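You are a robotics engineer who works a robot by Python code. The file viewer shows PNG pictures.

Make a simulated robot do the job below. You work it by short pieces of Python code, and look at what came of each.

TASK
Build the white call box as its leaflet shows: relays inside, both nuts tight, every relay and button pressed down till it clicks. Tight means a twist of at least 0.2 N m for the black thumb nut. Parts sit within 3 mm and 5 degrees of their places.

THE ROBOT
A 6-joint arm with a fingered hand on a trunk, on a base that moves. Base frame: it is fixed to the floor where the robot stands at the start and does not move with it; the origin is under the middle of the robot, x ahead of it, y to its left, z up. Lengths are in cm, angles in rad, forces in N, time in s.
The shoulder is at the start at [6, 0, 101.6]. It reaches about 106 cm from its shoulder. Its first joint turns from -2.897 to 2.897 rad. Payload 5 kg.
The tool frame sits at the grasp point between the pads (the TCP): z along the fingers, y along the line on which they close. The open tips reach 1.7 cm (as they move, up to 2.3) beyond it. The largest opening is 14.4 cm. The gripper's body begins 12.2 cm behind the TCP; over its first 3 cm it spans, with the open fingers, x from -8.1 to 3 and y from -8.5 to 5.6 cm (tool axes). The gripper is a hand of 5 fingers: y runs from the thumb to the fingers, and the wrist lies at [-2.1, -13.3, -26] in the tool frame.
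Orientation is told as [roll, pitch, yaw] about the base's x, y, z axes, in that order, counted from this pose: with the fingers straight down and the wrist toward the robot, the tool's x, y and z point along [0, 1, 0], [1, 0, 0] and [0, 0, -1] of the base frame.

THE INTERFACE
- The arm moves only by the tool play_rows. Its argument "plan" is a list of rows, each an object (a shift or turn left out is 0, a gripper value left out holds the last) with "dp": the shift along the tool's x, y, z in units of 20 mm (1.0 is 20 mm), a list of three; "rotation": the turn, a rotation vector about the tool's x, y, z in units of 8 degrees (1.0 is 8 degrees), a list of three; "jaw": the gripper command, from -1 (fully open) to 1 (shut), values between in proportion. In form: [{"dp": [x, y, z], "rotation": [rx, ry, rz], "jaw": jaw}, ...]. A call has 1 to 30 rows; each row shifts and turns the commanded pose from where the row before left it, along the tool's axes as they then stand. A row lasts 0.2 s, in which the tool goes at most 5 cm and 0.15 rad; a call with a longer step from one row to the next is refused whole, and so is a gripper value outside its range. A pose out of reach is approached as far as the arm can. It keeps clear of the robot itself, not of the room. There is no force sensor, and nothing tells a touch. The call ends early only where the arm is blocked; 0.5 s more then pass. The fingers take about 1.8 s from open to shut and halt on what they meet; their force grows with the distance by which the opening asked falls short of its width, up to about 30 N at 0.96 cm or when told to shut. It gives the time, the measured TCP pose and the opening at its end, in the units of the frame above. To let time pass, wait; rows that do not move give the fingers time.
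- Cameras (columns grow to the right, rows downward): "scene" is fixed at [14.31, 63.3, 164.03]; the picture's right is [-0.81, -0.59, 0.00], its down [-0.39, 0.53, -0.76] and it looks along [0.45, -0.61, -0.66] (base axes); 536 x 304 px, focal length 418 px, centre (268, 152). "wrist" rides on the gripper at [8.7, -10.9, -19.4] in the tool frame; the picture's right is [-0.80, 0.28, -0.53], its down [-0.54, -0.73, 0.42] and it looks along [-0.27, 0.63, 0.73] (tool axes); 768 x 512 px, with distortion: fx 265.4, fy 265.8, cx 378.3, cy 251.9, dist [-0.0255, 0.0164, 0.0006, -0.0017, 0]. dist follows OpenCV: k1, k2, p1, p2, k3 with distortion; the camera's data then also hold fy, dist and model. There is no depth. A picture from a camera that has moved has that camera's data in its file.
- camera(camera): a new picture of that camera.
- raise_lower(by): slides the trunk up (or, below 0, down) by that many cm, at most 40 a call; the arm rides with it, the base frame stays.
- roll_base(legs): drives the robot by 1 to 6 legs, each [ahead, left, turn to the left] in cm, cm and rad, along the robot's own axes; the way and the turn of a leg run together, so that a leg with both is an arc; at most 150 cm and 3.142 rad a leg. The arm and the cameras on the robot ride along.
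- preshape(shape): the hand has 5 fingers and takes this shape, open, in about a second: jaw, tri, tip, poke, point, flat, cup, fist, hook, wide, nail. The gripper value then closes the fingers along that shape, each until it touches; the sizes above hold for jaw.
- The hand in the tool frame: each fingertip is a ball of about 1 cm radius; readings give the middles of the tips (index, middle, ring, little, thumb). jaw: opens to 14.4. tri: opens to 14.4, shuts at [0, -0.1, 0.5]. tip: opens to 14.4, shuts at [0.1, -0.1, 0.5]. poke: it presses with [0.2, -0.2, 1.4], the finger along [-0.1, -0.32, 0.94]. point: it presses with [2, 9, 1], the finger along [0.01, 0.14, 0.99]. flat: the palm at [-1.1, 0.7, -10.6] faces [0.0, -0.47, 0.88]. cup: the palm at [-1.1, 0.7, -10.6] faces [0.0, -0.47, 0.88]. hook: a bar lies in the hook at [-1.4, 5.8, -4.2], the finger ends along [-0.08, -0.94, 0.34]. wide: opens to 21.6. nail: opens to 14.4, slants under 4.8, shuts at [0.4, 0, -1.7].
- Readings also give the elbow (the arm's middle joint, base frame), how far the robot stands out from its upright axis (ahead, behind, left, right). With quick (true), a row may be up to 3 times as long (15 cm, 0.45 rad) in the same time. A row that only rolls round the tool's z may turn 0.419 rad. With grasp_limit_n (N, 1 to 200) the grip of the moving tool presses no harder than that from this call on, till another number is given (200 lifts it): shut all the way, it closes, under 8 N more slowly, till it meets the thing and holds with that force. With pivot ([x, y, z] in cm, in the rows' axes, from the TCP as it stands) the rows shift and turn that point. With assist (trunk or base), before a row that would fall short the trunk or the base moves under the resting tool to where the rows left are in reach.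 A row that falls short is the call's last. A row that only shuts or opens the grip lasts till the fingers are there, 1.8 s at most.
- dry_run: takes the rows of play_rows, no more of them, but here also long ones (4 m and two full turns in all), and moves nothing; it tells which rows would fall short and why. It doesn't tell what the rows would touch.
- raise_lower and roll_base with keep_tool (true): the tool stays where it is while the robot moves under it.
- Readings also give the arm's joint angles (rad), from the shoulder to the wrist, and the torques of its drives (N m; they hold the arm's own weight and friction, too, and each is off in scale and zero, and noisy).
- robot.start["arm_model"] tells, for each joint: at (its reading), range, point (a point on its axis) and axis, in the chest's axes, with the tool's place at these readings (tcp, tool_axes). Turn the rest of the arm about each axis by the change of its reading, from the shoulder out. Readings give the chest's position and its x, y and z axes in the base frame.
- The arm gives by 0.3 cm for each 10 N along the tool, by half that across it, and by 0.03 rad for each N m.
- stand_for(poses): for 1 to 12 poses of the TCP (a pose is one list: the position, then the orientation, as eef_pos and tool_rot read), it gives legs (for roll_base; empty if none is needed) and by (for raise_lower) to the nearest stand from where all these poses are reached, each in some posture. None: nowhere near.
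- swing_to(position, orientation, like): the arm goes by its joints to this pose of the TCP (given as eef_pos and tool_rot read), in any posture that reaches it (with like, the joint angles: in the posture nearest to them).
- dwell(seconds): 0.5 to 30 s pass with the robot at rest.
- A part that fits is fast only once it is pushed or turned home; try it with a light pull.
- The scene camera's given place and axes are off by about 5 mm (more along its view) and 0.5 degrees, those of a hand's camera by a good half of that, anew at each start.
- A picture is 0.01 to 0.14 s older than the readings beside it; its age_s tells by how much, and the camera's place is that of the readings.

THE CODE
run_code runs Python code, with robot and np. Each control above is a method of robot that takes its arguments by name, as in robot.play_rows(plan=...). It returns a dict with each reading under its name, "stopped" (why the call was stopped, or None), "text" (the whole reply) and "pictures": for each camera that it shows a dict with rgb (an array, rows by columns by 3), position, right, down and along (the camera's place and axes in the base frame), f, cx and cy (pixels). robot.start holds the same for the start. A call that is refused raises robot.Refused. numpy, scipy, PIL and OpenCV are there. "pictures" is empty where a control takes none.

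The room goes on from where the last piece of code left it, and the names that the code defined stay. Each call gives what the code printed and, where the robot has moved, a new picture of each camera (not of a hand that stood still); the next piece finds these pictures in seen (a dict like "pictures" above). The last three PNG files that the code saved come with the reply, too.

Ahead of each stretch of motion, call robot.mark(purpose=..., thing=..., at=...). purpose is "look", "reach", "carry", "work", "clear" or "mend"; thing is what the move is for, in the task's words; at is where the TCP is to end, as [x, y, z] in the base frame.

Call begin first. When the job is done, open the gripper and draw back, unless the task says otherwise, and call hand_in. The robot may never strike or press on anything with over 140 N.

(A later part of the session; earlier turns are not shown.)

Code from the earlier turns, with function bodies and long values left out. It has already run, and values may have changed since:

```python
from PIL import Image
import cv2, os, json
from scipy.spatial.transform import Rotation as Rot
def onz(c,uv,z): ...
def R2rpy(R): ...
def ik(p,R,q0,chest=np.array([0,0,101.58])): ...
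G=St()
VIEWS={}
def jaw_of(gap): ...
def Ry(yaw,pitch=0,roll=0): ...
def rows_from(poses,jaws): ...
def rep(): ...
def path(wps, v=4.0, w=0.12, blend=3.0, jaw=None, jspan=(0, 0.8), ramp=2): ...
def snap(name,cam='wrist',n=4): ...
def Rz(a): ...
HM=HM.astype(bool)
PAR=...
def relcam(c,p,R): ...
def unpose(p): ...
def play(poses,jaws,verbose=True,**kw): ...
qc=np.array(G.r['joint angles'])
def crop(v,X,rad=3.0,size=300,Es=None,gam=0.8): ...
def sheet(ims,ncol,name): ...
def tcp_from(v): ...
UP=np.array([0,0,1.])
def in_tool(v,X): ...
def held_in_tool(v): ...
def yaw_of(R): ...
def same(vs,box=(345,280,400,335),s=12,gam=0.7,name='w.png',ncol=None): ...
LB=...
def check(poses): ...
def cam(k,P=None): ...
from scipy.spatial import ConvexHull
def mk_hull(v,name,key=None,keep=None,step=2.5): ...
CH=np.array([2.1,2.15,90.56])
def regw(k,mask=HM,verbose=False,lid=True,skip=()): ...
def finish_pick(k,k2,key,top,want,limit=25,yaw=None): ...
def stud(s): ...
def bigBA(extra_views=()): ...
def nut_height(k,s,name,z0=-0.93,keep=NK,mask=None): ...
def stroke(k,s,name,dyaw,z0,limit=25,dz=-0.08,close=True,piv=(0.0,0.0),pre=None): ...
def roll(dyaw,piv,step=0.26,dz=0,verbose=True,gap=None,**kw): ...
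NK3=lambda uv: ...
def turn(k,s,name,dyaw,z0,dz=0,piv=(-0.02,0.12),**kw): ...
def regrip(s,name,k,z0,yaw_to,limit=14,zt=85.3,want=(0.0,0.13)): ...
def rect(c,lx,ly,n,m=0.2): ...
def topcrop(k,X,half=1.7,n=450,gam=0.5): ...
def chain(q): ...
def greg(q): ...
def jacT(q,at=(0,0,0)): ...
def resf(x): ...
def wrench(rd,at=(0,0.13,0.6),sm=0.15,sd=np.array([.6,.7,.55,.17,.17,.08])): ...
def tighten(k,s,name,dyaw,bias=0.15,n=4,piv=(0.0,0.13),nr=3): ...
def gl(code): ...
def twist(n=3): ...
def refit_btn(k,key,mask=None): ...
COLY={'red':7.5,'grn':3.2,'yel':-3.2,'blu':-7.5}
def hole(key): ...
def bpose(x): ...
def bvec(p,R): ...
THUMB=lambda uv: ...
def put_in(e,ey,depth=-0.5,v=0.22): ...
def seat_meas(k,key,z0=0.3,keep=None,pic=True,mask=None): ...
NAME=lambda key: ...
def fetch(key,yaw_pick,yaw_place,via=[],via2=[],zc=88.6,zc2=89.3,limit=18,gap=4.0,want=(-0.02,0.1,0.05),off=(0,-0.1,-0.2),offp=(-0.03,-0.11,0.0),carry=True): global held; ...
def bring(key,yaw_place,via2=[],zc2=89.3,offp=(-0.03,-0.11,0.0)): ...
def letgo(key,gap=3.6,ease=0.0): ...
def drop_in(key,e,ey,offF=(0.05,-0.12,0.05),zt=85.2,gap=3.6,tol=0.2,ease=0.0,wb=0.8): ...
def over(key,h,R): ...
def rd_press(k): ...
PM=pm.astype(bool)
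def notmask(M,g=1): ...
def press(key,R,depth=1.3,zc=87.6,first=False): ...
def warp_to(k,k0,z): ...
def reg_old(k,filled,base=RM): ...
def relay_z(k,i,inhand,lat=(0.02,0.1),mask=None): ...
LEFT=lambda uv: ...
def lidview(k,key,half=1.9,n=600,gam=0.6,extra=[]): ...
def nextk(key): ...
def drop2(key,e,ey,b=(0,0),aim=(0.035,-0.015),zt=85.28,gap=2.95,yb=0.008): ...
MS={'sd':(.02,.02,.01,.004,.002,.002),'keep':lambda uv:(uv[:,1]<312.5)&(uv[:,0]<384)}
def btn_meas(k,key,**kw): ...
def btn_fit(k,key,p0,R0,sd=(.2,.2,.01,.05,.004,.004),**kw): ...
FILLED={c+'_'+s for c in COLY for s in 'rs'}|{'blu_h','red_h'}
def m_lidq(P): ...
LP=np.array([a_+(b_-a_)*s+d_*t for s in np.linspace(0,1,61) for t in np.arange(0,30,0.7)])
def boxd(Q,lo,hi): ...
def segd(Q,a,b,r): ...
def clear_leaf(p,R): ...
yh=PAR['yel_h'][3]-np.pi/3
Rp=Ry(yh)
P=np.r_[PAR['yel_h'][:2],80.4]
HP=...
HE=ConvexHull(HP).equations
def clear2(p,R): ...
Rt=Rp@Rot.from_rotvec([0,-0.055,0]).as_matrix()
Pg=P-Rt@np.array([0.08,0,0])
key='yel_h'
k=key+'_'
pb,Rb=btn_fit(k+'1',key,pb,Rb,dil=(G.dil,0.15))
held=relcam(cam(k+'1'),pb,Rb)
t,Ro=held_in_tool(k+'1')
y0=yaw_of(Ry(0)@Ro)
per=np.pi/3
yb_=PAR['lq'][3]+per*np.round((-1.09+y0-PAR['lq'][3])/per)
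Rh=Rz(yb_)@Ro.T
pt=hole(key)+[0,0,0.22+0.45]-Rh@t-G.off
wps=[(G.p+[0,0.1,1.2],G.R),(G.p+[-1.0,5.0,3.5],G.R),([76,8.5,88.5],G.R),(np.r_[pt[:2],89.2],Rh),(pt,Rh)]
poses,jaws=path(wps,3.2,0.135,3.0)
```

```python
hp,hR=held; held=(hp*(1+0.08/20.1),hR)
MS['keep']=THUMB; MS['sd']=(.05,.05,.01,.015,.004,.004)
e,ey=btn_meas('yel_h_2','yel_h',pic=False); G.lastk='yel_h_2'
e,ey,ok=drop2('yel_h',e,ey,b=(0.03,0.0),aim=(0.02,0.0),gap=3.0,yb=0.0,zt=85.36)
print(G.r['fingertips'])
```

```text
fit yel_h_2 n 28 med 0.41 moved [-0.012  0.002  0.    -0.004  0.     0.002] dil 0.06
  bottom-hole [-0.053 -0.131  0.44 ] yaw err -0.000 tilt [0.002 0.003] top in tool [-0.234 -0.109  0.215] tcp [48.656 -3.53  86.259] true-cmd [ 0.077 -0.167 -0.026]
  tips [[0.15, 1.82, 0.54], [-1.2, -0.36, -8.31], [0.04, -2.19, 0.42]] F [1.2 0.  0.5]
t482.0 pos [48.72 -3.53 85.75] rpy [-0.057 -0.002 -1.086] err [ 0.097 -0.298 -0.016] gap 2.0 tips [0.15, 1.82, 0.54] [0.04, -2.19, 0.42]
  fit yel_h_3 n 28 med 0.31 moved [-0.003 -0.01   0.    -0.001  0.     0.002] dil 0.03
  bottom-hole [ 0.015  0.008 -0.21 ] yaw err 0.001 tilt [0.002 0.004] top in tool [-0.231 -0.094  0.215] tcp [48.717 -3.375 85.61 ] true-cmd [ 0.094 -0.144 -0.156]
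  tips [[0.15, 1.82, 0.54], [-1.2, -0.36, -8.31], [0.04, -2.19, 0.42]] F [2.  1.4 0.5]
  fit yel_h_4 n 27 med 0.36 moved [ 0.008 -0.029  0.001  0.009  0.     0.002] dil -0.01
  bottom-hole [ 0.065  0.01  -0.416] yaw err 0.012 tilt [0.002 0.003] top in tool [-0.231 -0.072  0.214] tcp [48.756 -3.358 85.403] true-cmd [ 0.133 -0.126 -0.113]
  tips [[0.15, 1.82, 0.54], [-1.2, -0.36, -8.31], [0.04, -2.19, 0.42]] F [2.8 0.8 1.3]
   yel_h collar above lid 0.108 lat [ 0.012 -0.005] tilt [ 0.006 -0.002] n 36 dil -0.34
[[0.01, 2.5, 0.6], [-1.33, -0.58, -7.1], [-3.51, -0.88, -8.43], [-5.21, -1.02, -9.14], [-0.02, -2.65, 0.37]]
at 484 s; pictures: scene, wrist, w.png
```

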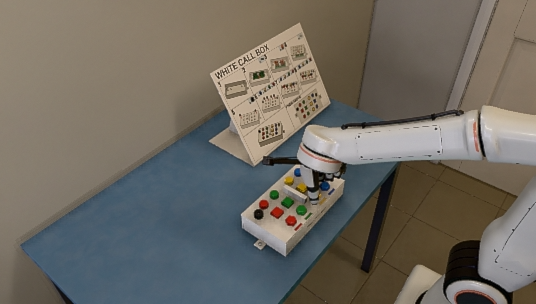

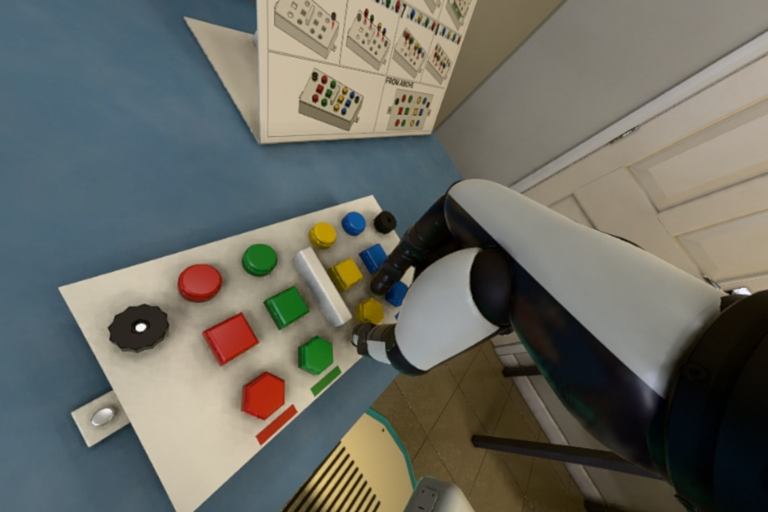

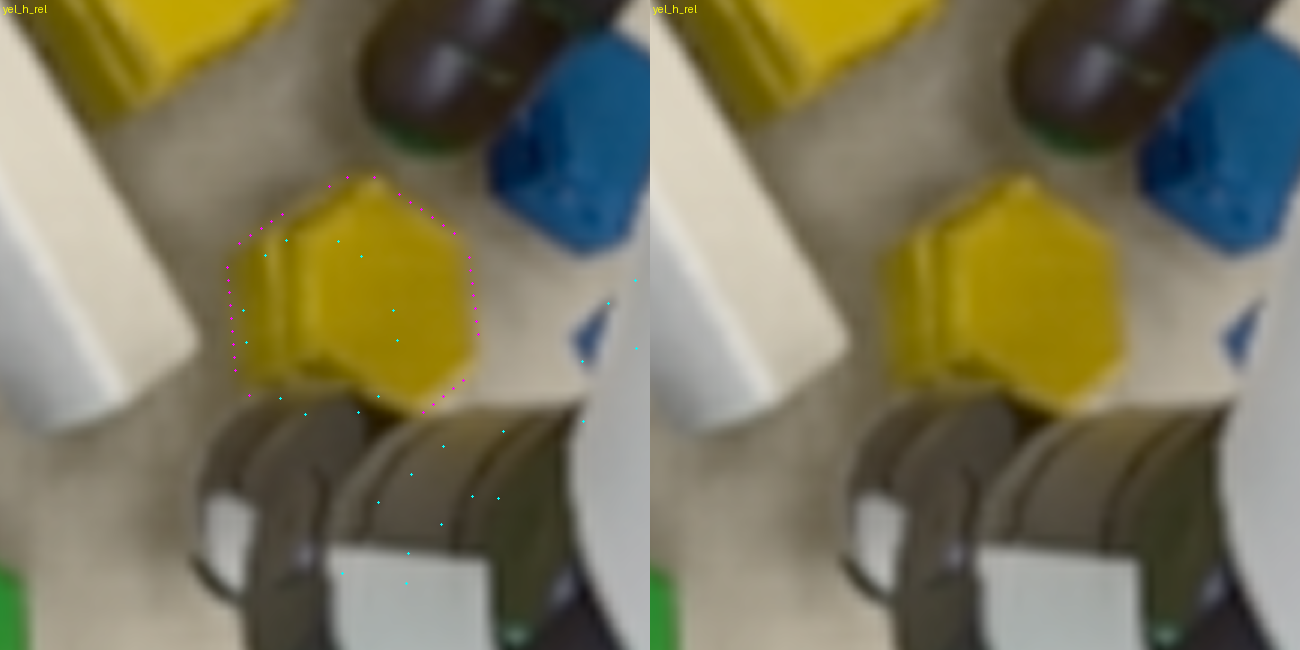

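```python
FILLED.add('yel_h'); R=Ry(-1.09); G.off=np.array([0.1,-0.12,0.0]); G.dil=-0.4; TIP=np.array([0.38,-0.05,1.75]); G.yaw=-1.09
regw('yel_h_rel',HM)
for key in ('red_h','grn_h','blu_h','red_s','grn_s','yel_s','blu_s','red_r','grn_r','yel_r','blu_r'): seat_meas('yel_h_rel',key,0.1,keep=notmask(HM),pic=False)
robot.mark(purpose='reach',thing='blue hexagonal button',at=over('blu_h',0,R).tolist())
b=over('blu_h',2.3,R)
poses,jaws=path([(np.r_[G.p[:2],88.4],G.R),(b,R)],v=1.8,blend=1.5,ramp=1); check(poses); play(poses,jaws,verbose=False)
G.r=robot.preshape(shape='poke'); G.jaw=-1
G.r=robot.dwell(seconds=0.5); print(G.r['fingertips'])
for key,first,zc in (('blu_h',True,87.6),('yel_h',False,87.6),('grn_h',False,88.1),('red_h',False,87.6)):
    F=press(key,R,depth=1.2,zc=zc,first=first); k=key+'_p'; snap(k,n=5); regw(k,PM)
    seat_meas(k,key,0.1,keep=LEFT)
    if F<15: break
```

```text
red_h collar above lid 0.012 lat [-0.058  0.011] tilt [ 0.006 -0.004] n 83 dil -0.56
   grn_h collar above lid 0.120 lat [-0.024 -0.028] tilt [-0.011  0.049] n 61 dil -0.77
   blu_h collar above lid 0.120 lat [-0.008  0.001] tilt [0.    0.001] n 11 dil -0.40
   red_s collar above lid -0.062 lat [ 0.004 -0.038] tilt [-0.003  0.073] n 101 dil -0.28
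   grn_s collar above lid 0.014 lat [ 0.001 -0.016] tilt [-0.003  0.008] n 75 dil -0.61
   yel_s collar above lid 0.015 lat [0.004 0.001] tilt [ 0.002 -0.002] n 59 dil -0.54
   blu_s collar above lid -0.005 lat [ 0.031 -0.   ] tilt [-0.001 -0.002] n 29 dil -0.57
   red_r collar above lid 0.059 lat [0.012 0.009] tilt [-0.02   0.009] n 46 dil -0.39
   grn_r collar above lid -0.039 lat [0.037 0.01 ] tilt [0.001 0.001] n 33 dil -0.59
   yel_r collar above lid -0.047 lat [0.02  0.004] tilt [0.003 0.001] n 28 dil -0.49
   blu_r collar above lid -0.032 lat [0.022 0.003] tilt [-0.003 -0.001] n 30 dil -0.55
[[0.27, 0.0, 0.44], [-1.21, -0.53, -6.72], [-3.61, -1.03, -7.86], [-5.24, -1.22, -8.7], [1.01, -0.49, -5.69]]
blu_h_p cmd z 84.92 tcp z 86.13 meas 86.13 tip [ 0.32 -0.18  0.51] ball centre over lid 2.57 F [ 8.1 -4.5 28.1]
   finger off centre [-0.07 -0.23]
   blu_h collar above lid 0.076 lat [-0.003  0.004] tilt [-0.002  0.   ] n 27 dil -0.21
yel_h_p cmd z 84.92 tcp z 86.14 meas 86.17 tip [ 0.37 -0.22  0.3 ] ball centre over lid 2.79 F [ 8.7 -3.6 29.3]
   finger off centre [ 0.06 -0.28]
   yel_h collar above lid 0.042 lat [ 0.009 -0.   ] tilt [ 0.003 -0.001] n 24 dil -0.38
grn_h_p cmd z 84.92 tcp z 86.14 meas 86.19 tip [ 0.37 -0.22  0.3 ] ball centre over lid 2.79 F [ 5.6 -4.7 30.2]
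   finger off centre [ 0.05 -0.16]
   grn_h collar above lid 0.130 lat [-0.009  0.003] tilt [ 0.002 -0.002] n 25 dil -0.37
red_h_p cmd z 84.92 tcp z 86.10 meas 86.18 tip [ 0.41 -0.28  0.26] ball centre over lid 2.80 F [ 5.8 -3.4 31.3]
   finger off centre [0.01 0.01]
   red_h collar above lid 0.060 lat [ 0.007 -0.001] tilt [0.002 0.   ] n 27 dil -0.39
at 497 s; pictures: scene, wrist, w.png
```

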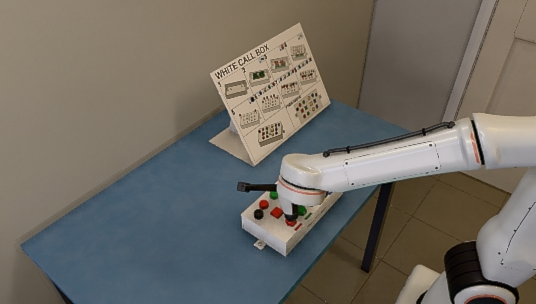

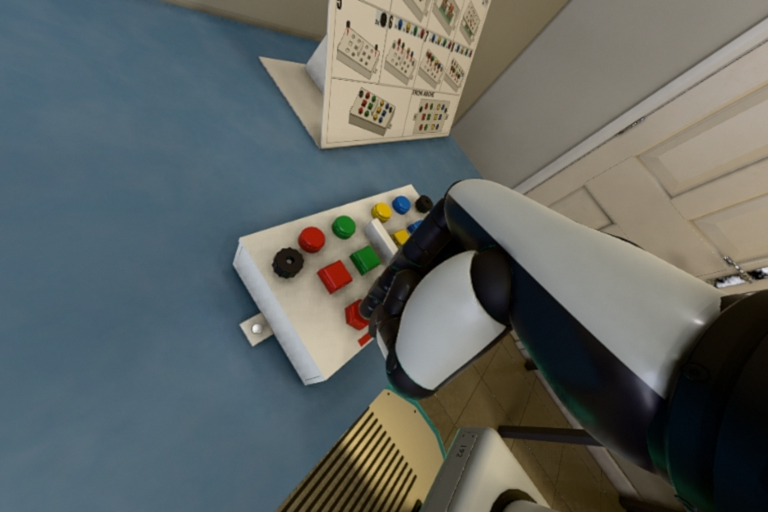

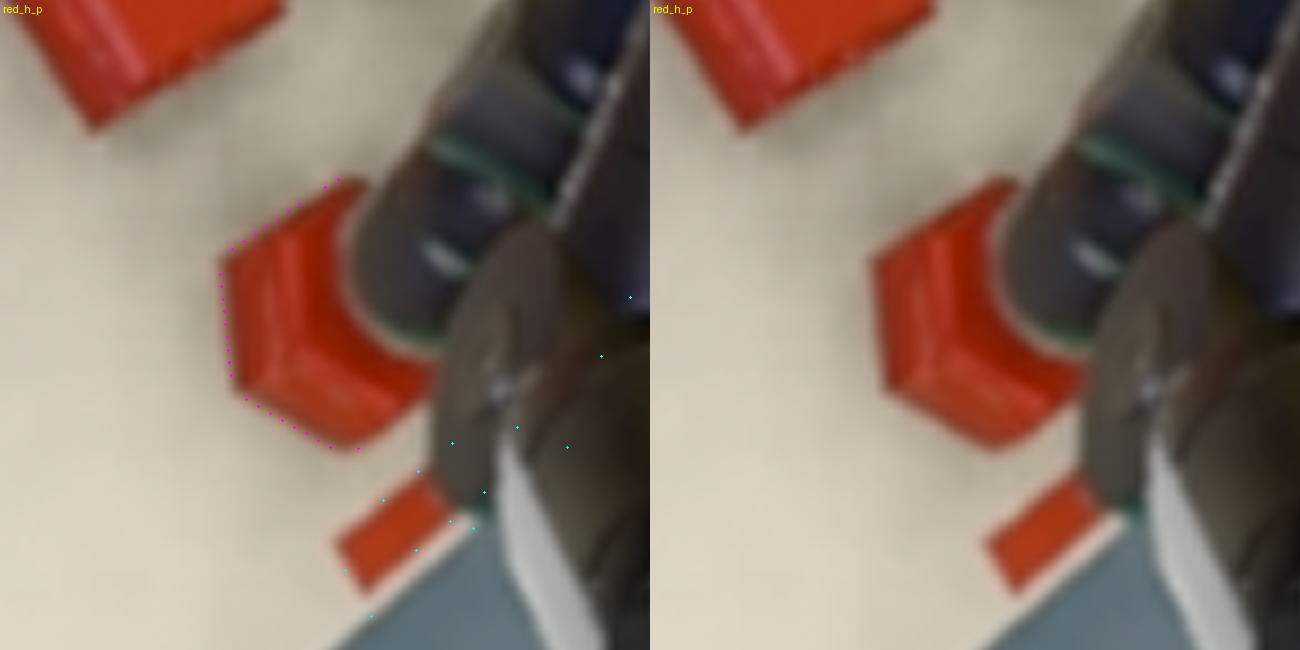

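```python
tgt=np.array([43.5,17.0,95.0])
robot.mark(purpose='clear',thing='white call box',at=tgt.tolist())
poses,jaws=path([(np.r_[G.p[:2],90.0],G.R),(tgt,G.R)],v=2.5,blend=3.0,ramp=2); check(poses); play(poses,jaws)
G.r=robot.preshape(shape='jaw'); G.jaw=-1; G.r=robot.dwell(seconds=1.0); rep()
snap('fin',n=10); snap('fin_sc','scene',10)
Image.fromarray(VIEWS['fin']['rgb']).resize((1536,1024),Image.BICUBIC).save('w.png')
sheet([crop('fin_sc',PAR['lq'][:3],17,800,gam=0.9)],1,'w2.png')
```

```text
t499.4 pos [43.5  16.71 94.92] rpy [-0.004 -0.008 -1.084] err [ 0.   -0.29 -0.08] gap 0.0 tips [0.29, 0.09, 0.36] [0.84, -0.52, -5.82]
t501.4 pos [43.52 16.7  94.9 ] rpy [-0.002 -0.007 -1.083] err [ 0.02 -0.3  -0.1 ] gap 13.7 tips [0.82, 8.1, 0.38] [0.0, -8.28, 0.27]
at 504 s; pictures: scene, wrist, w.png, w2.png
```

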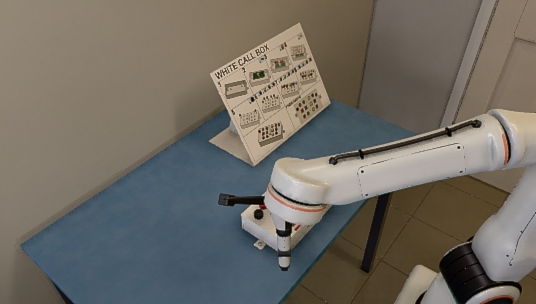

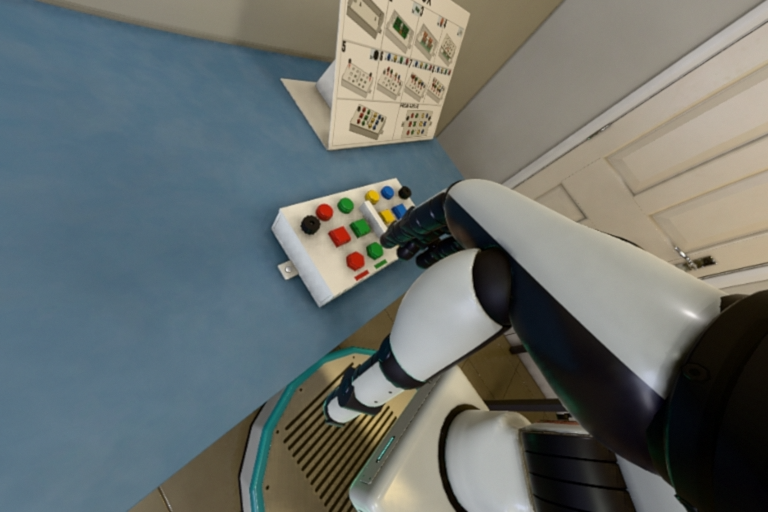

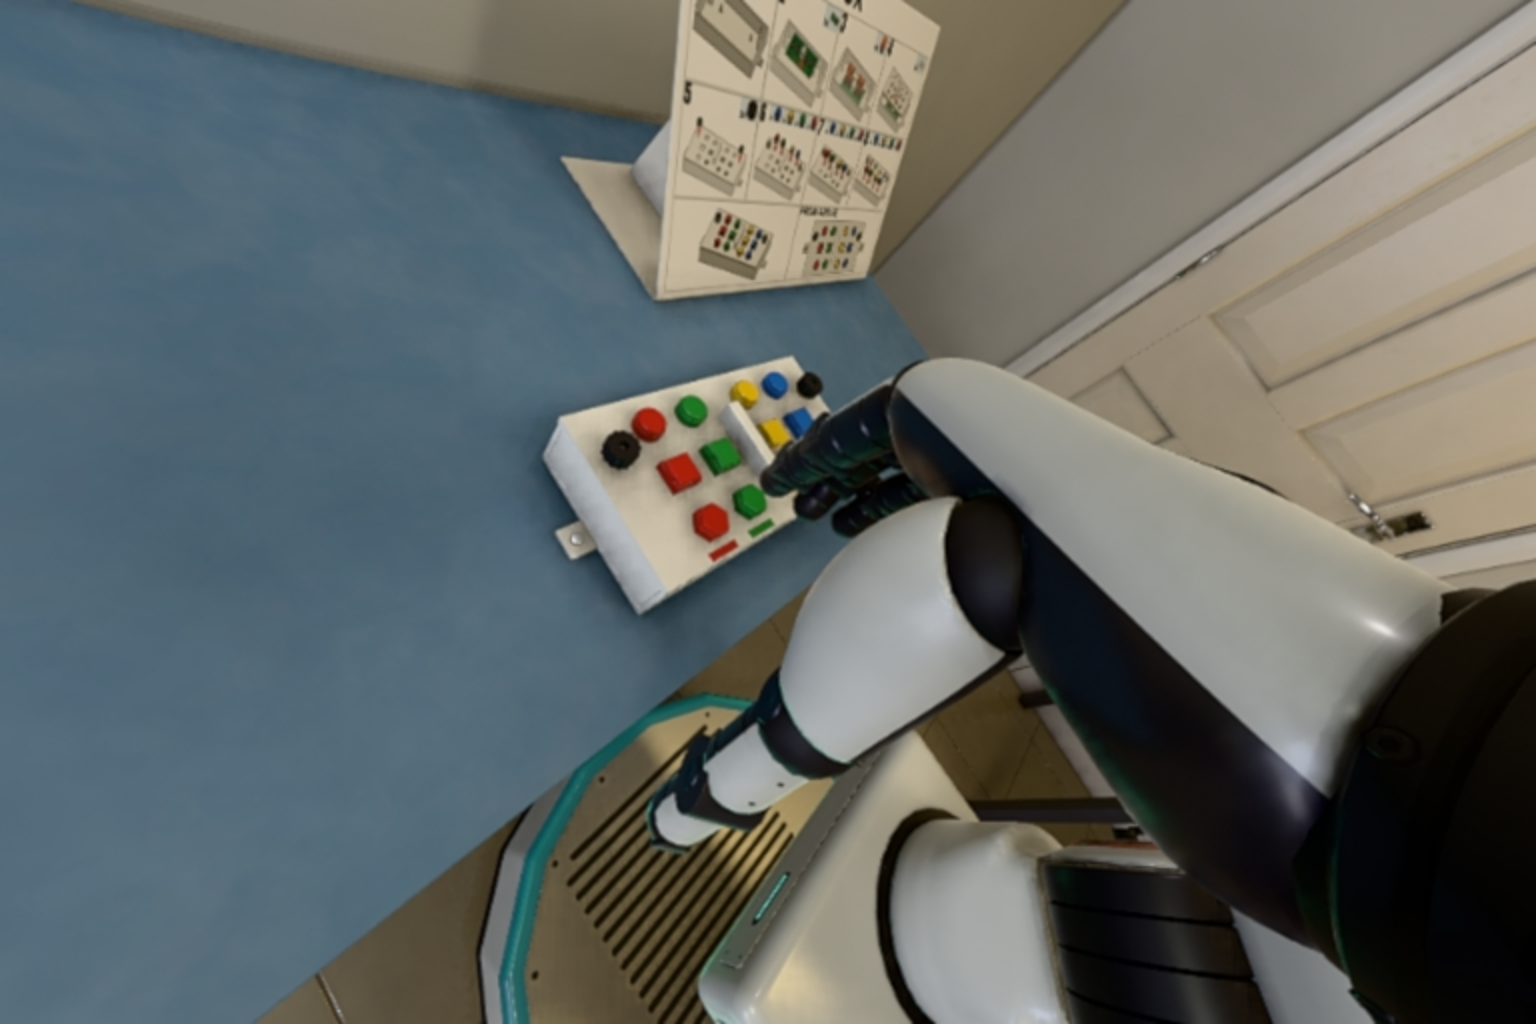

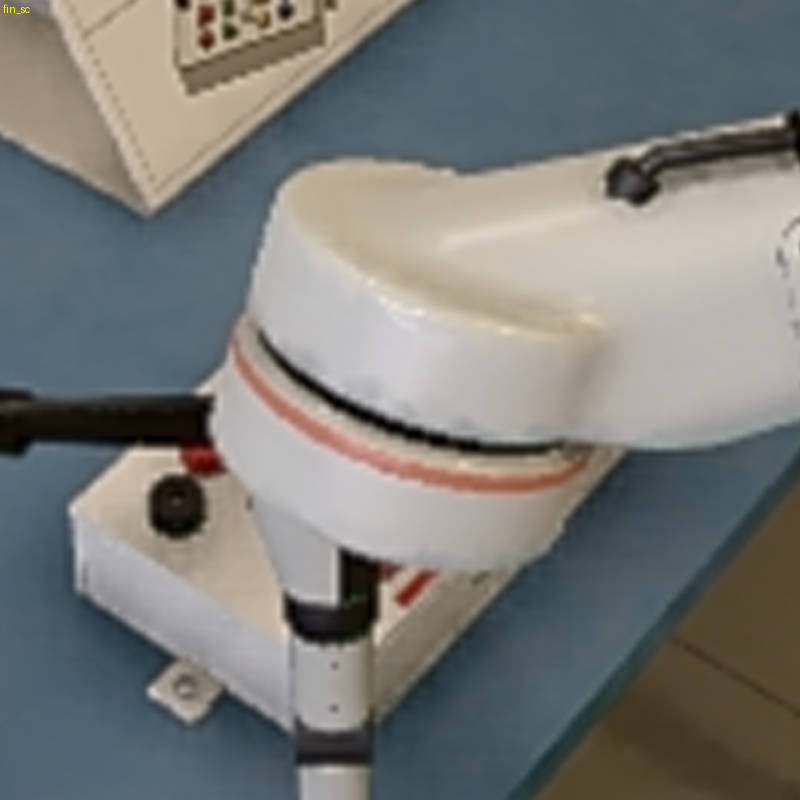

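```python
fm=np.zeros((512,768),np.uint8); cv2.fillPoly(fm,[np.int32([(377,240),(400,212),(448,185),(480,175),(768,280),(768,512),(310,512),(320,395),(392,330),(392,255)])],1); FM=fm.astype(bool)
regw('fin',FM,verbose=True); G.dil=-0.4
for key in [c+'_'+s for s in 'rsh' for c in COLY]:
    if key in('yel_h','blu_h'): continue
    seat_meas('fin',key,0.05,keep=notmask(FM),pic=False)
nut_height('fin',1,'nutA',-1.33,None); nut_height('fin',-1,'nutB',-1.33,notmask(FM))
print('leaflet corner now',onz(cam('fin'),np.array([328.5,150.]),77.93),'was',LB[0])
sheet([crop('fin',PAR['lq'][:3],15,750,gam=0.9),crop('yel_h_rel',PAR['lq'][:3]+[0,1,0],15,750,gam=0.9),crop('nb_r3',[73.5,-39,82],8,750,gam=0.9),crop('blu_h_p',PAR['lq'][:3]+[0,-1,0],14,750,gam=0.9)],2,'w.png')
sheet([topcrop('nb_r4',stud(-1)+[0,0,0.48]),topcrop('grn_h_rel',stud(-1)+[0,0,0.48]),topcrop('i14',stud(1)+[0,0,0.48]),topcrop('yel_h_p',stud(1)+[0,0,0.48])],4,'w2.png')
```

```text
fin/m_lidq n39 0.06
v_fin [ 0.1257  0.062   0.0312 -0.0006  0.0009 -0.0004] sd [0.064 0.059 0.069 0.001 0.001 0.002]
   red_r collar above lid -0.019 lat [0.013 0.004] tilt [-0.001  0.001] n 30 dil -0.72
   grn_r collar above lid 0.007 lat [0.009 0.004] tilt [ 0.001 -0.003] n 30 dil -0.81
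   yel_r collar above lid 0.027 lat [0.006 0.001] tilt [ 0.    -0.001] n 24 dil -0.84
   blu_r collar above lid -0.030 lat [-0.011 -0.004] tilt [0.003 0.001] n 27 dil -0.70
   red_s collar above lid 0.017 lat [0.038 0.005] tilt [-0.003  0.002] n 33 dil -0.63
   grn_s collar above lid 0.090 lat [0.016 0.002] tilt [-0.001  0.001] n 31 dil -0.71
   yel_s collar above lid 0.131 lat [-0.029 -0.005] tilt [ 0.002 -0.   ] n 14 dil -0.52
   blu_s collar above lid -0.221 lat [-0.058 -0.005] tilt [-0.     0.003] n 13 dil 0.27
   red_h collar above lid -0.016 lat [0.009 0.001] tilt [-0.    -0.001] n 27 dil -0.55
   grn_h collar above lid 0.040 lat [-0.006 -0.001] tilt [ 0.    -0.001] n 18 dil -0.77
fin nut bottom vs stud top -1.385 (gap to lid -0.055) lat [-0.018 -0.014] top in tool [ 8.536 11.554  9.957]
fin nut bottom vs stud top -1.387 (gap to lid -0.057) lat [-0.005 -0.003] top in tool [-2.864 30.823 10.098]
leaflet corner now [71.84  -7.831 77.93 ] was [72.013 -7.618 77.93 ]
at 504 s; pictures: w.png, w2.png
```

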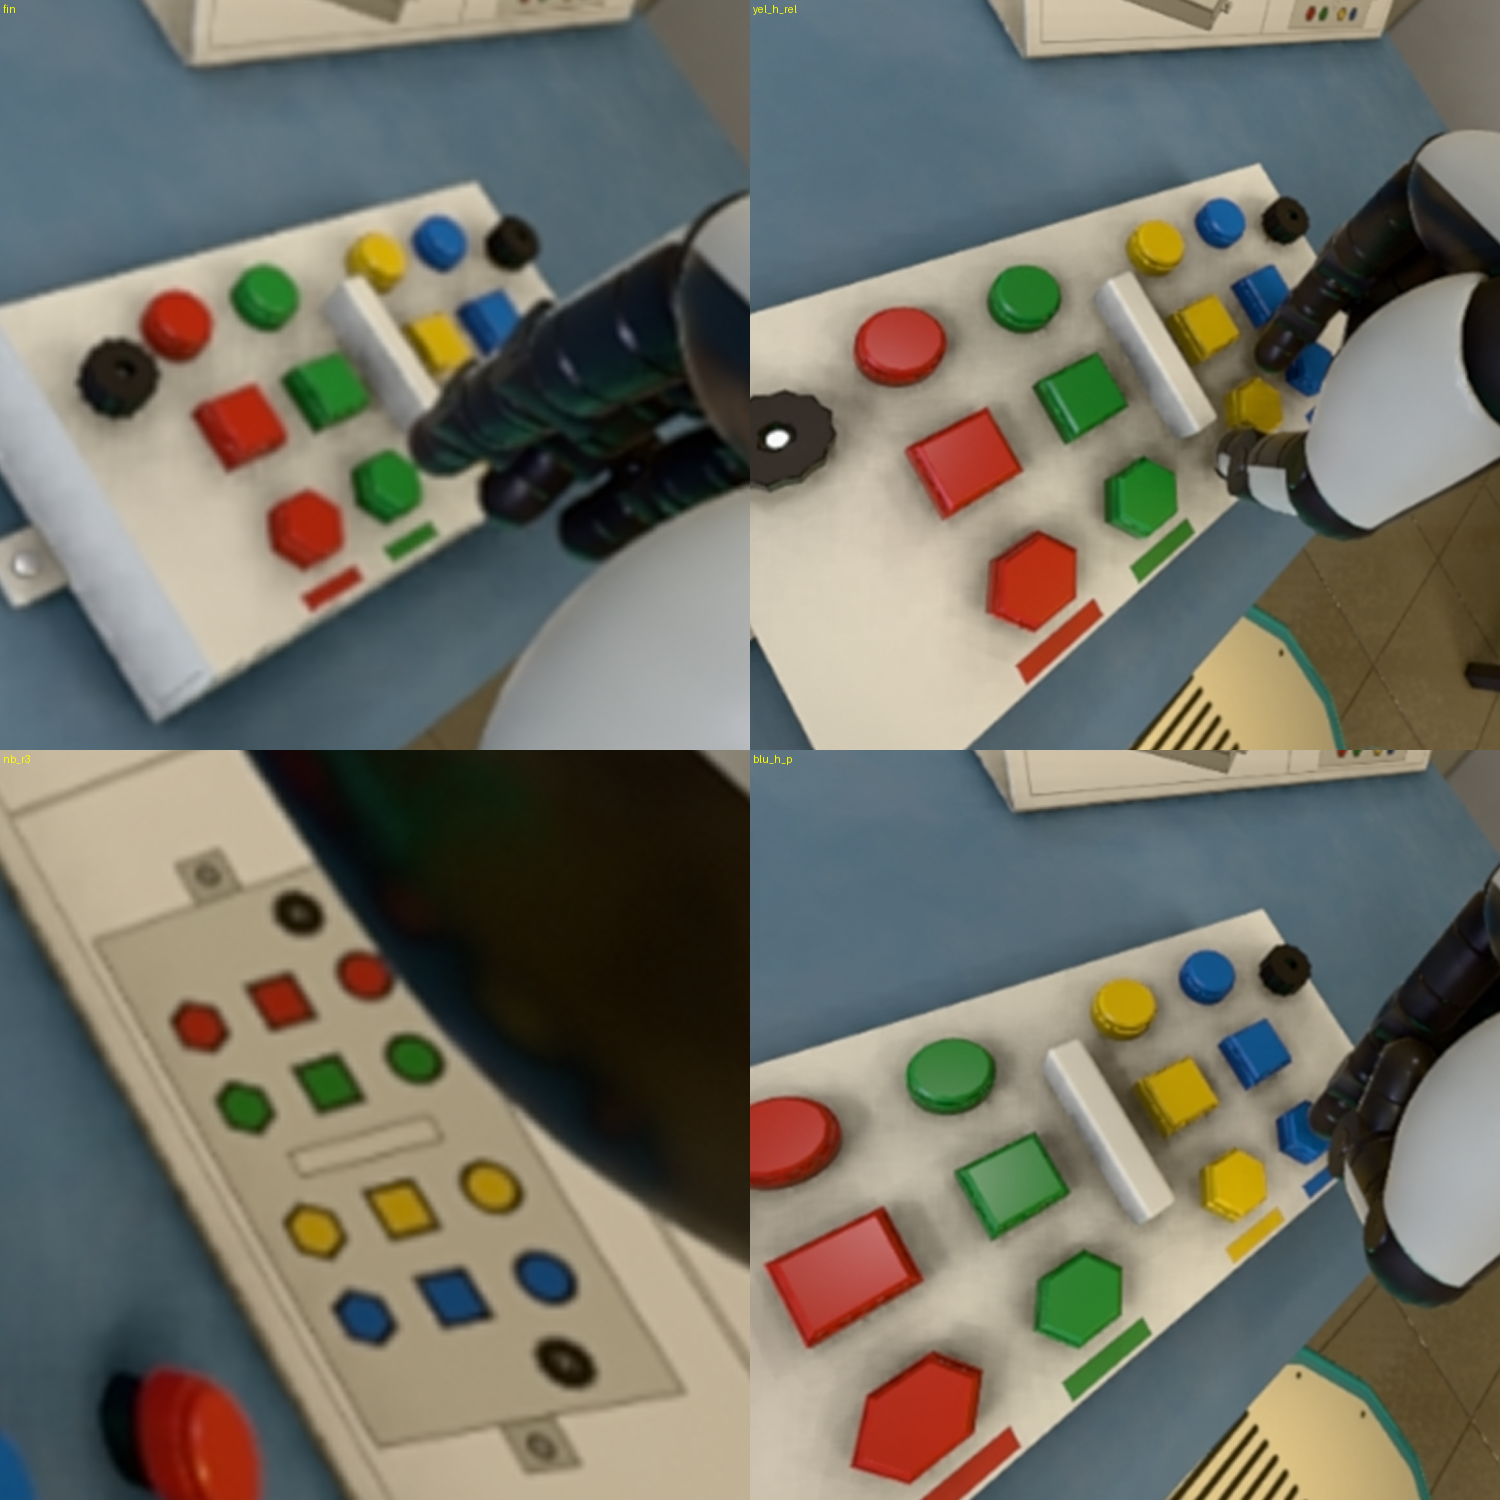

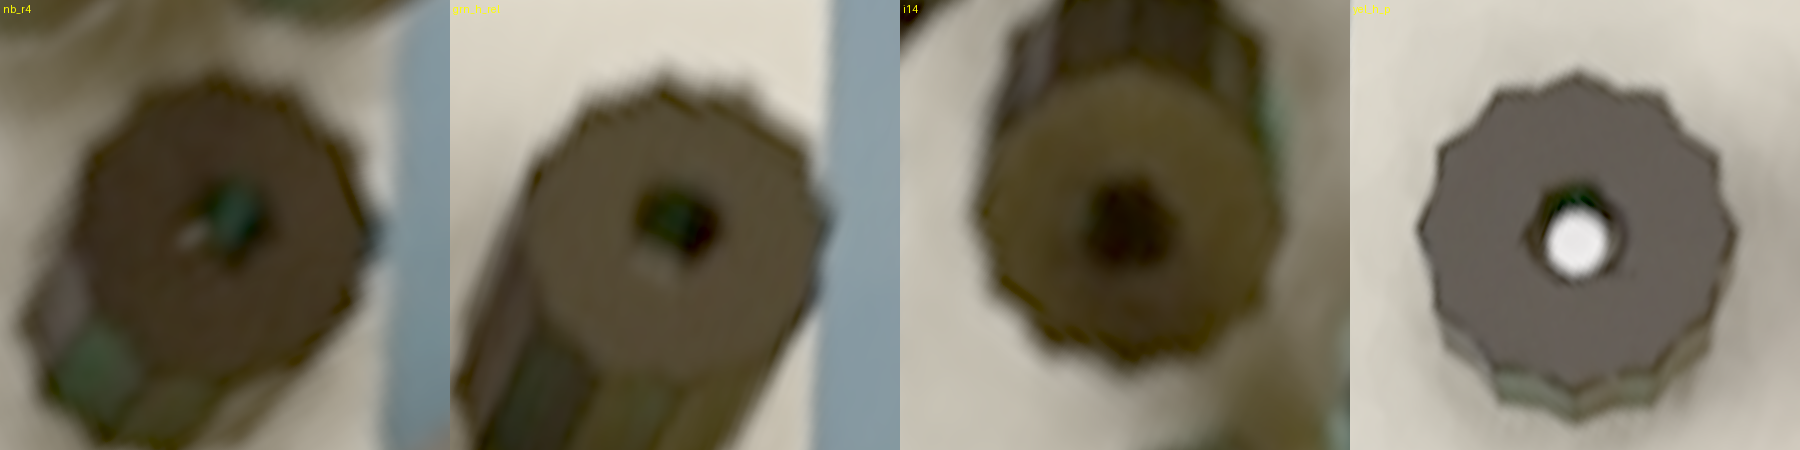

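Request:
hand_in()

```text
Handed in.
```

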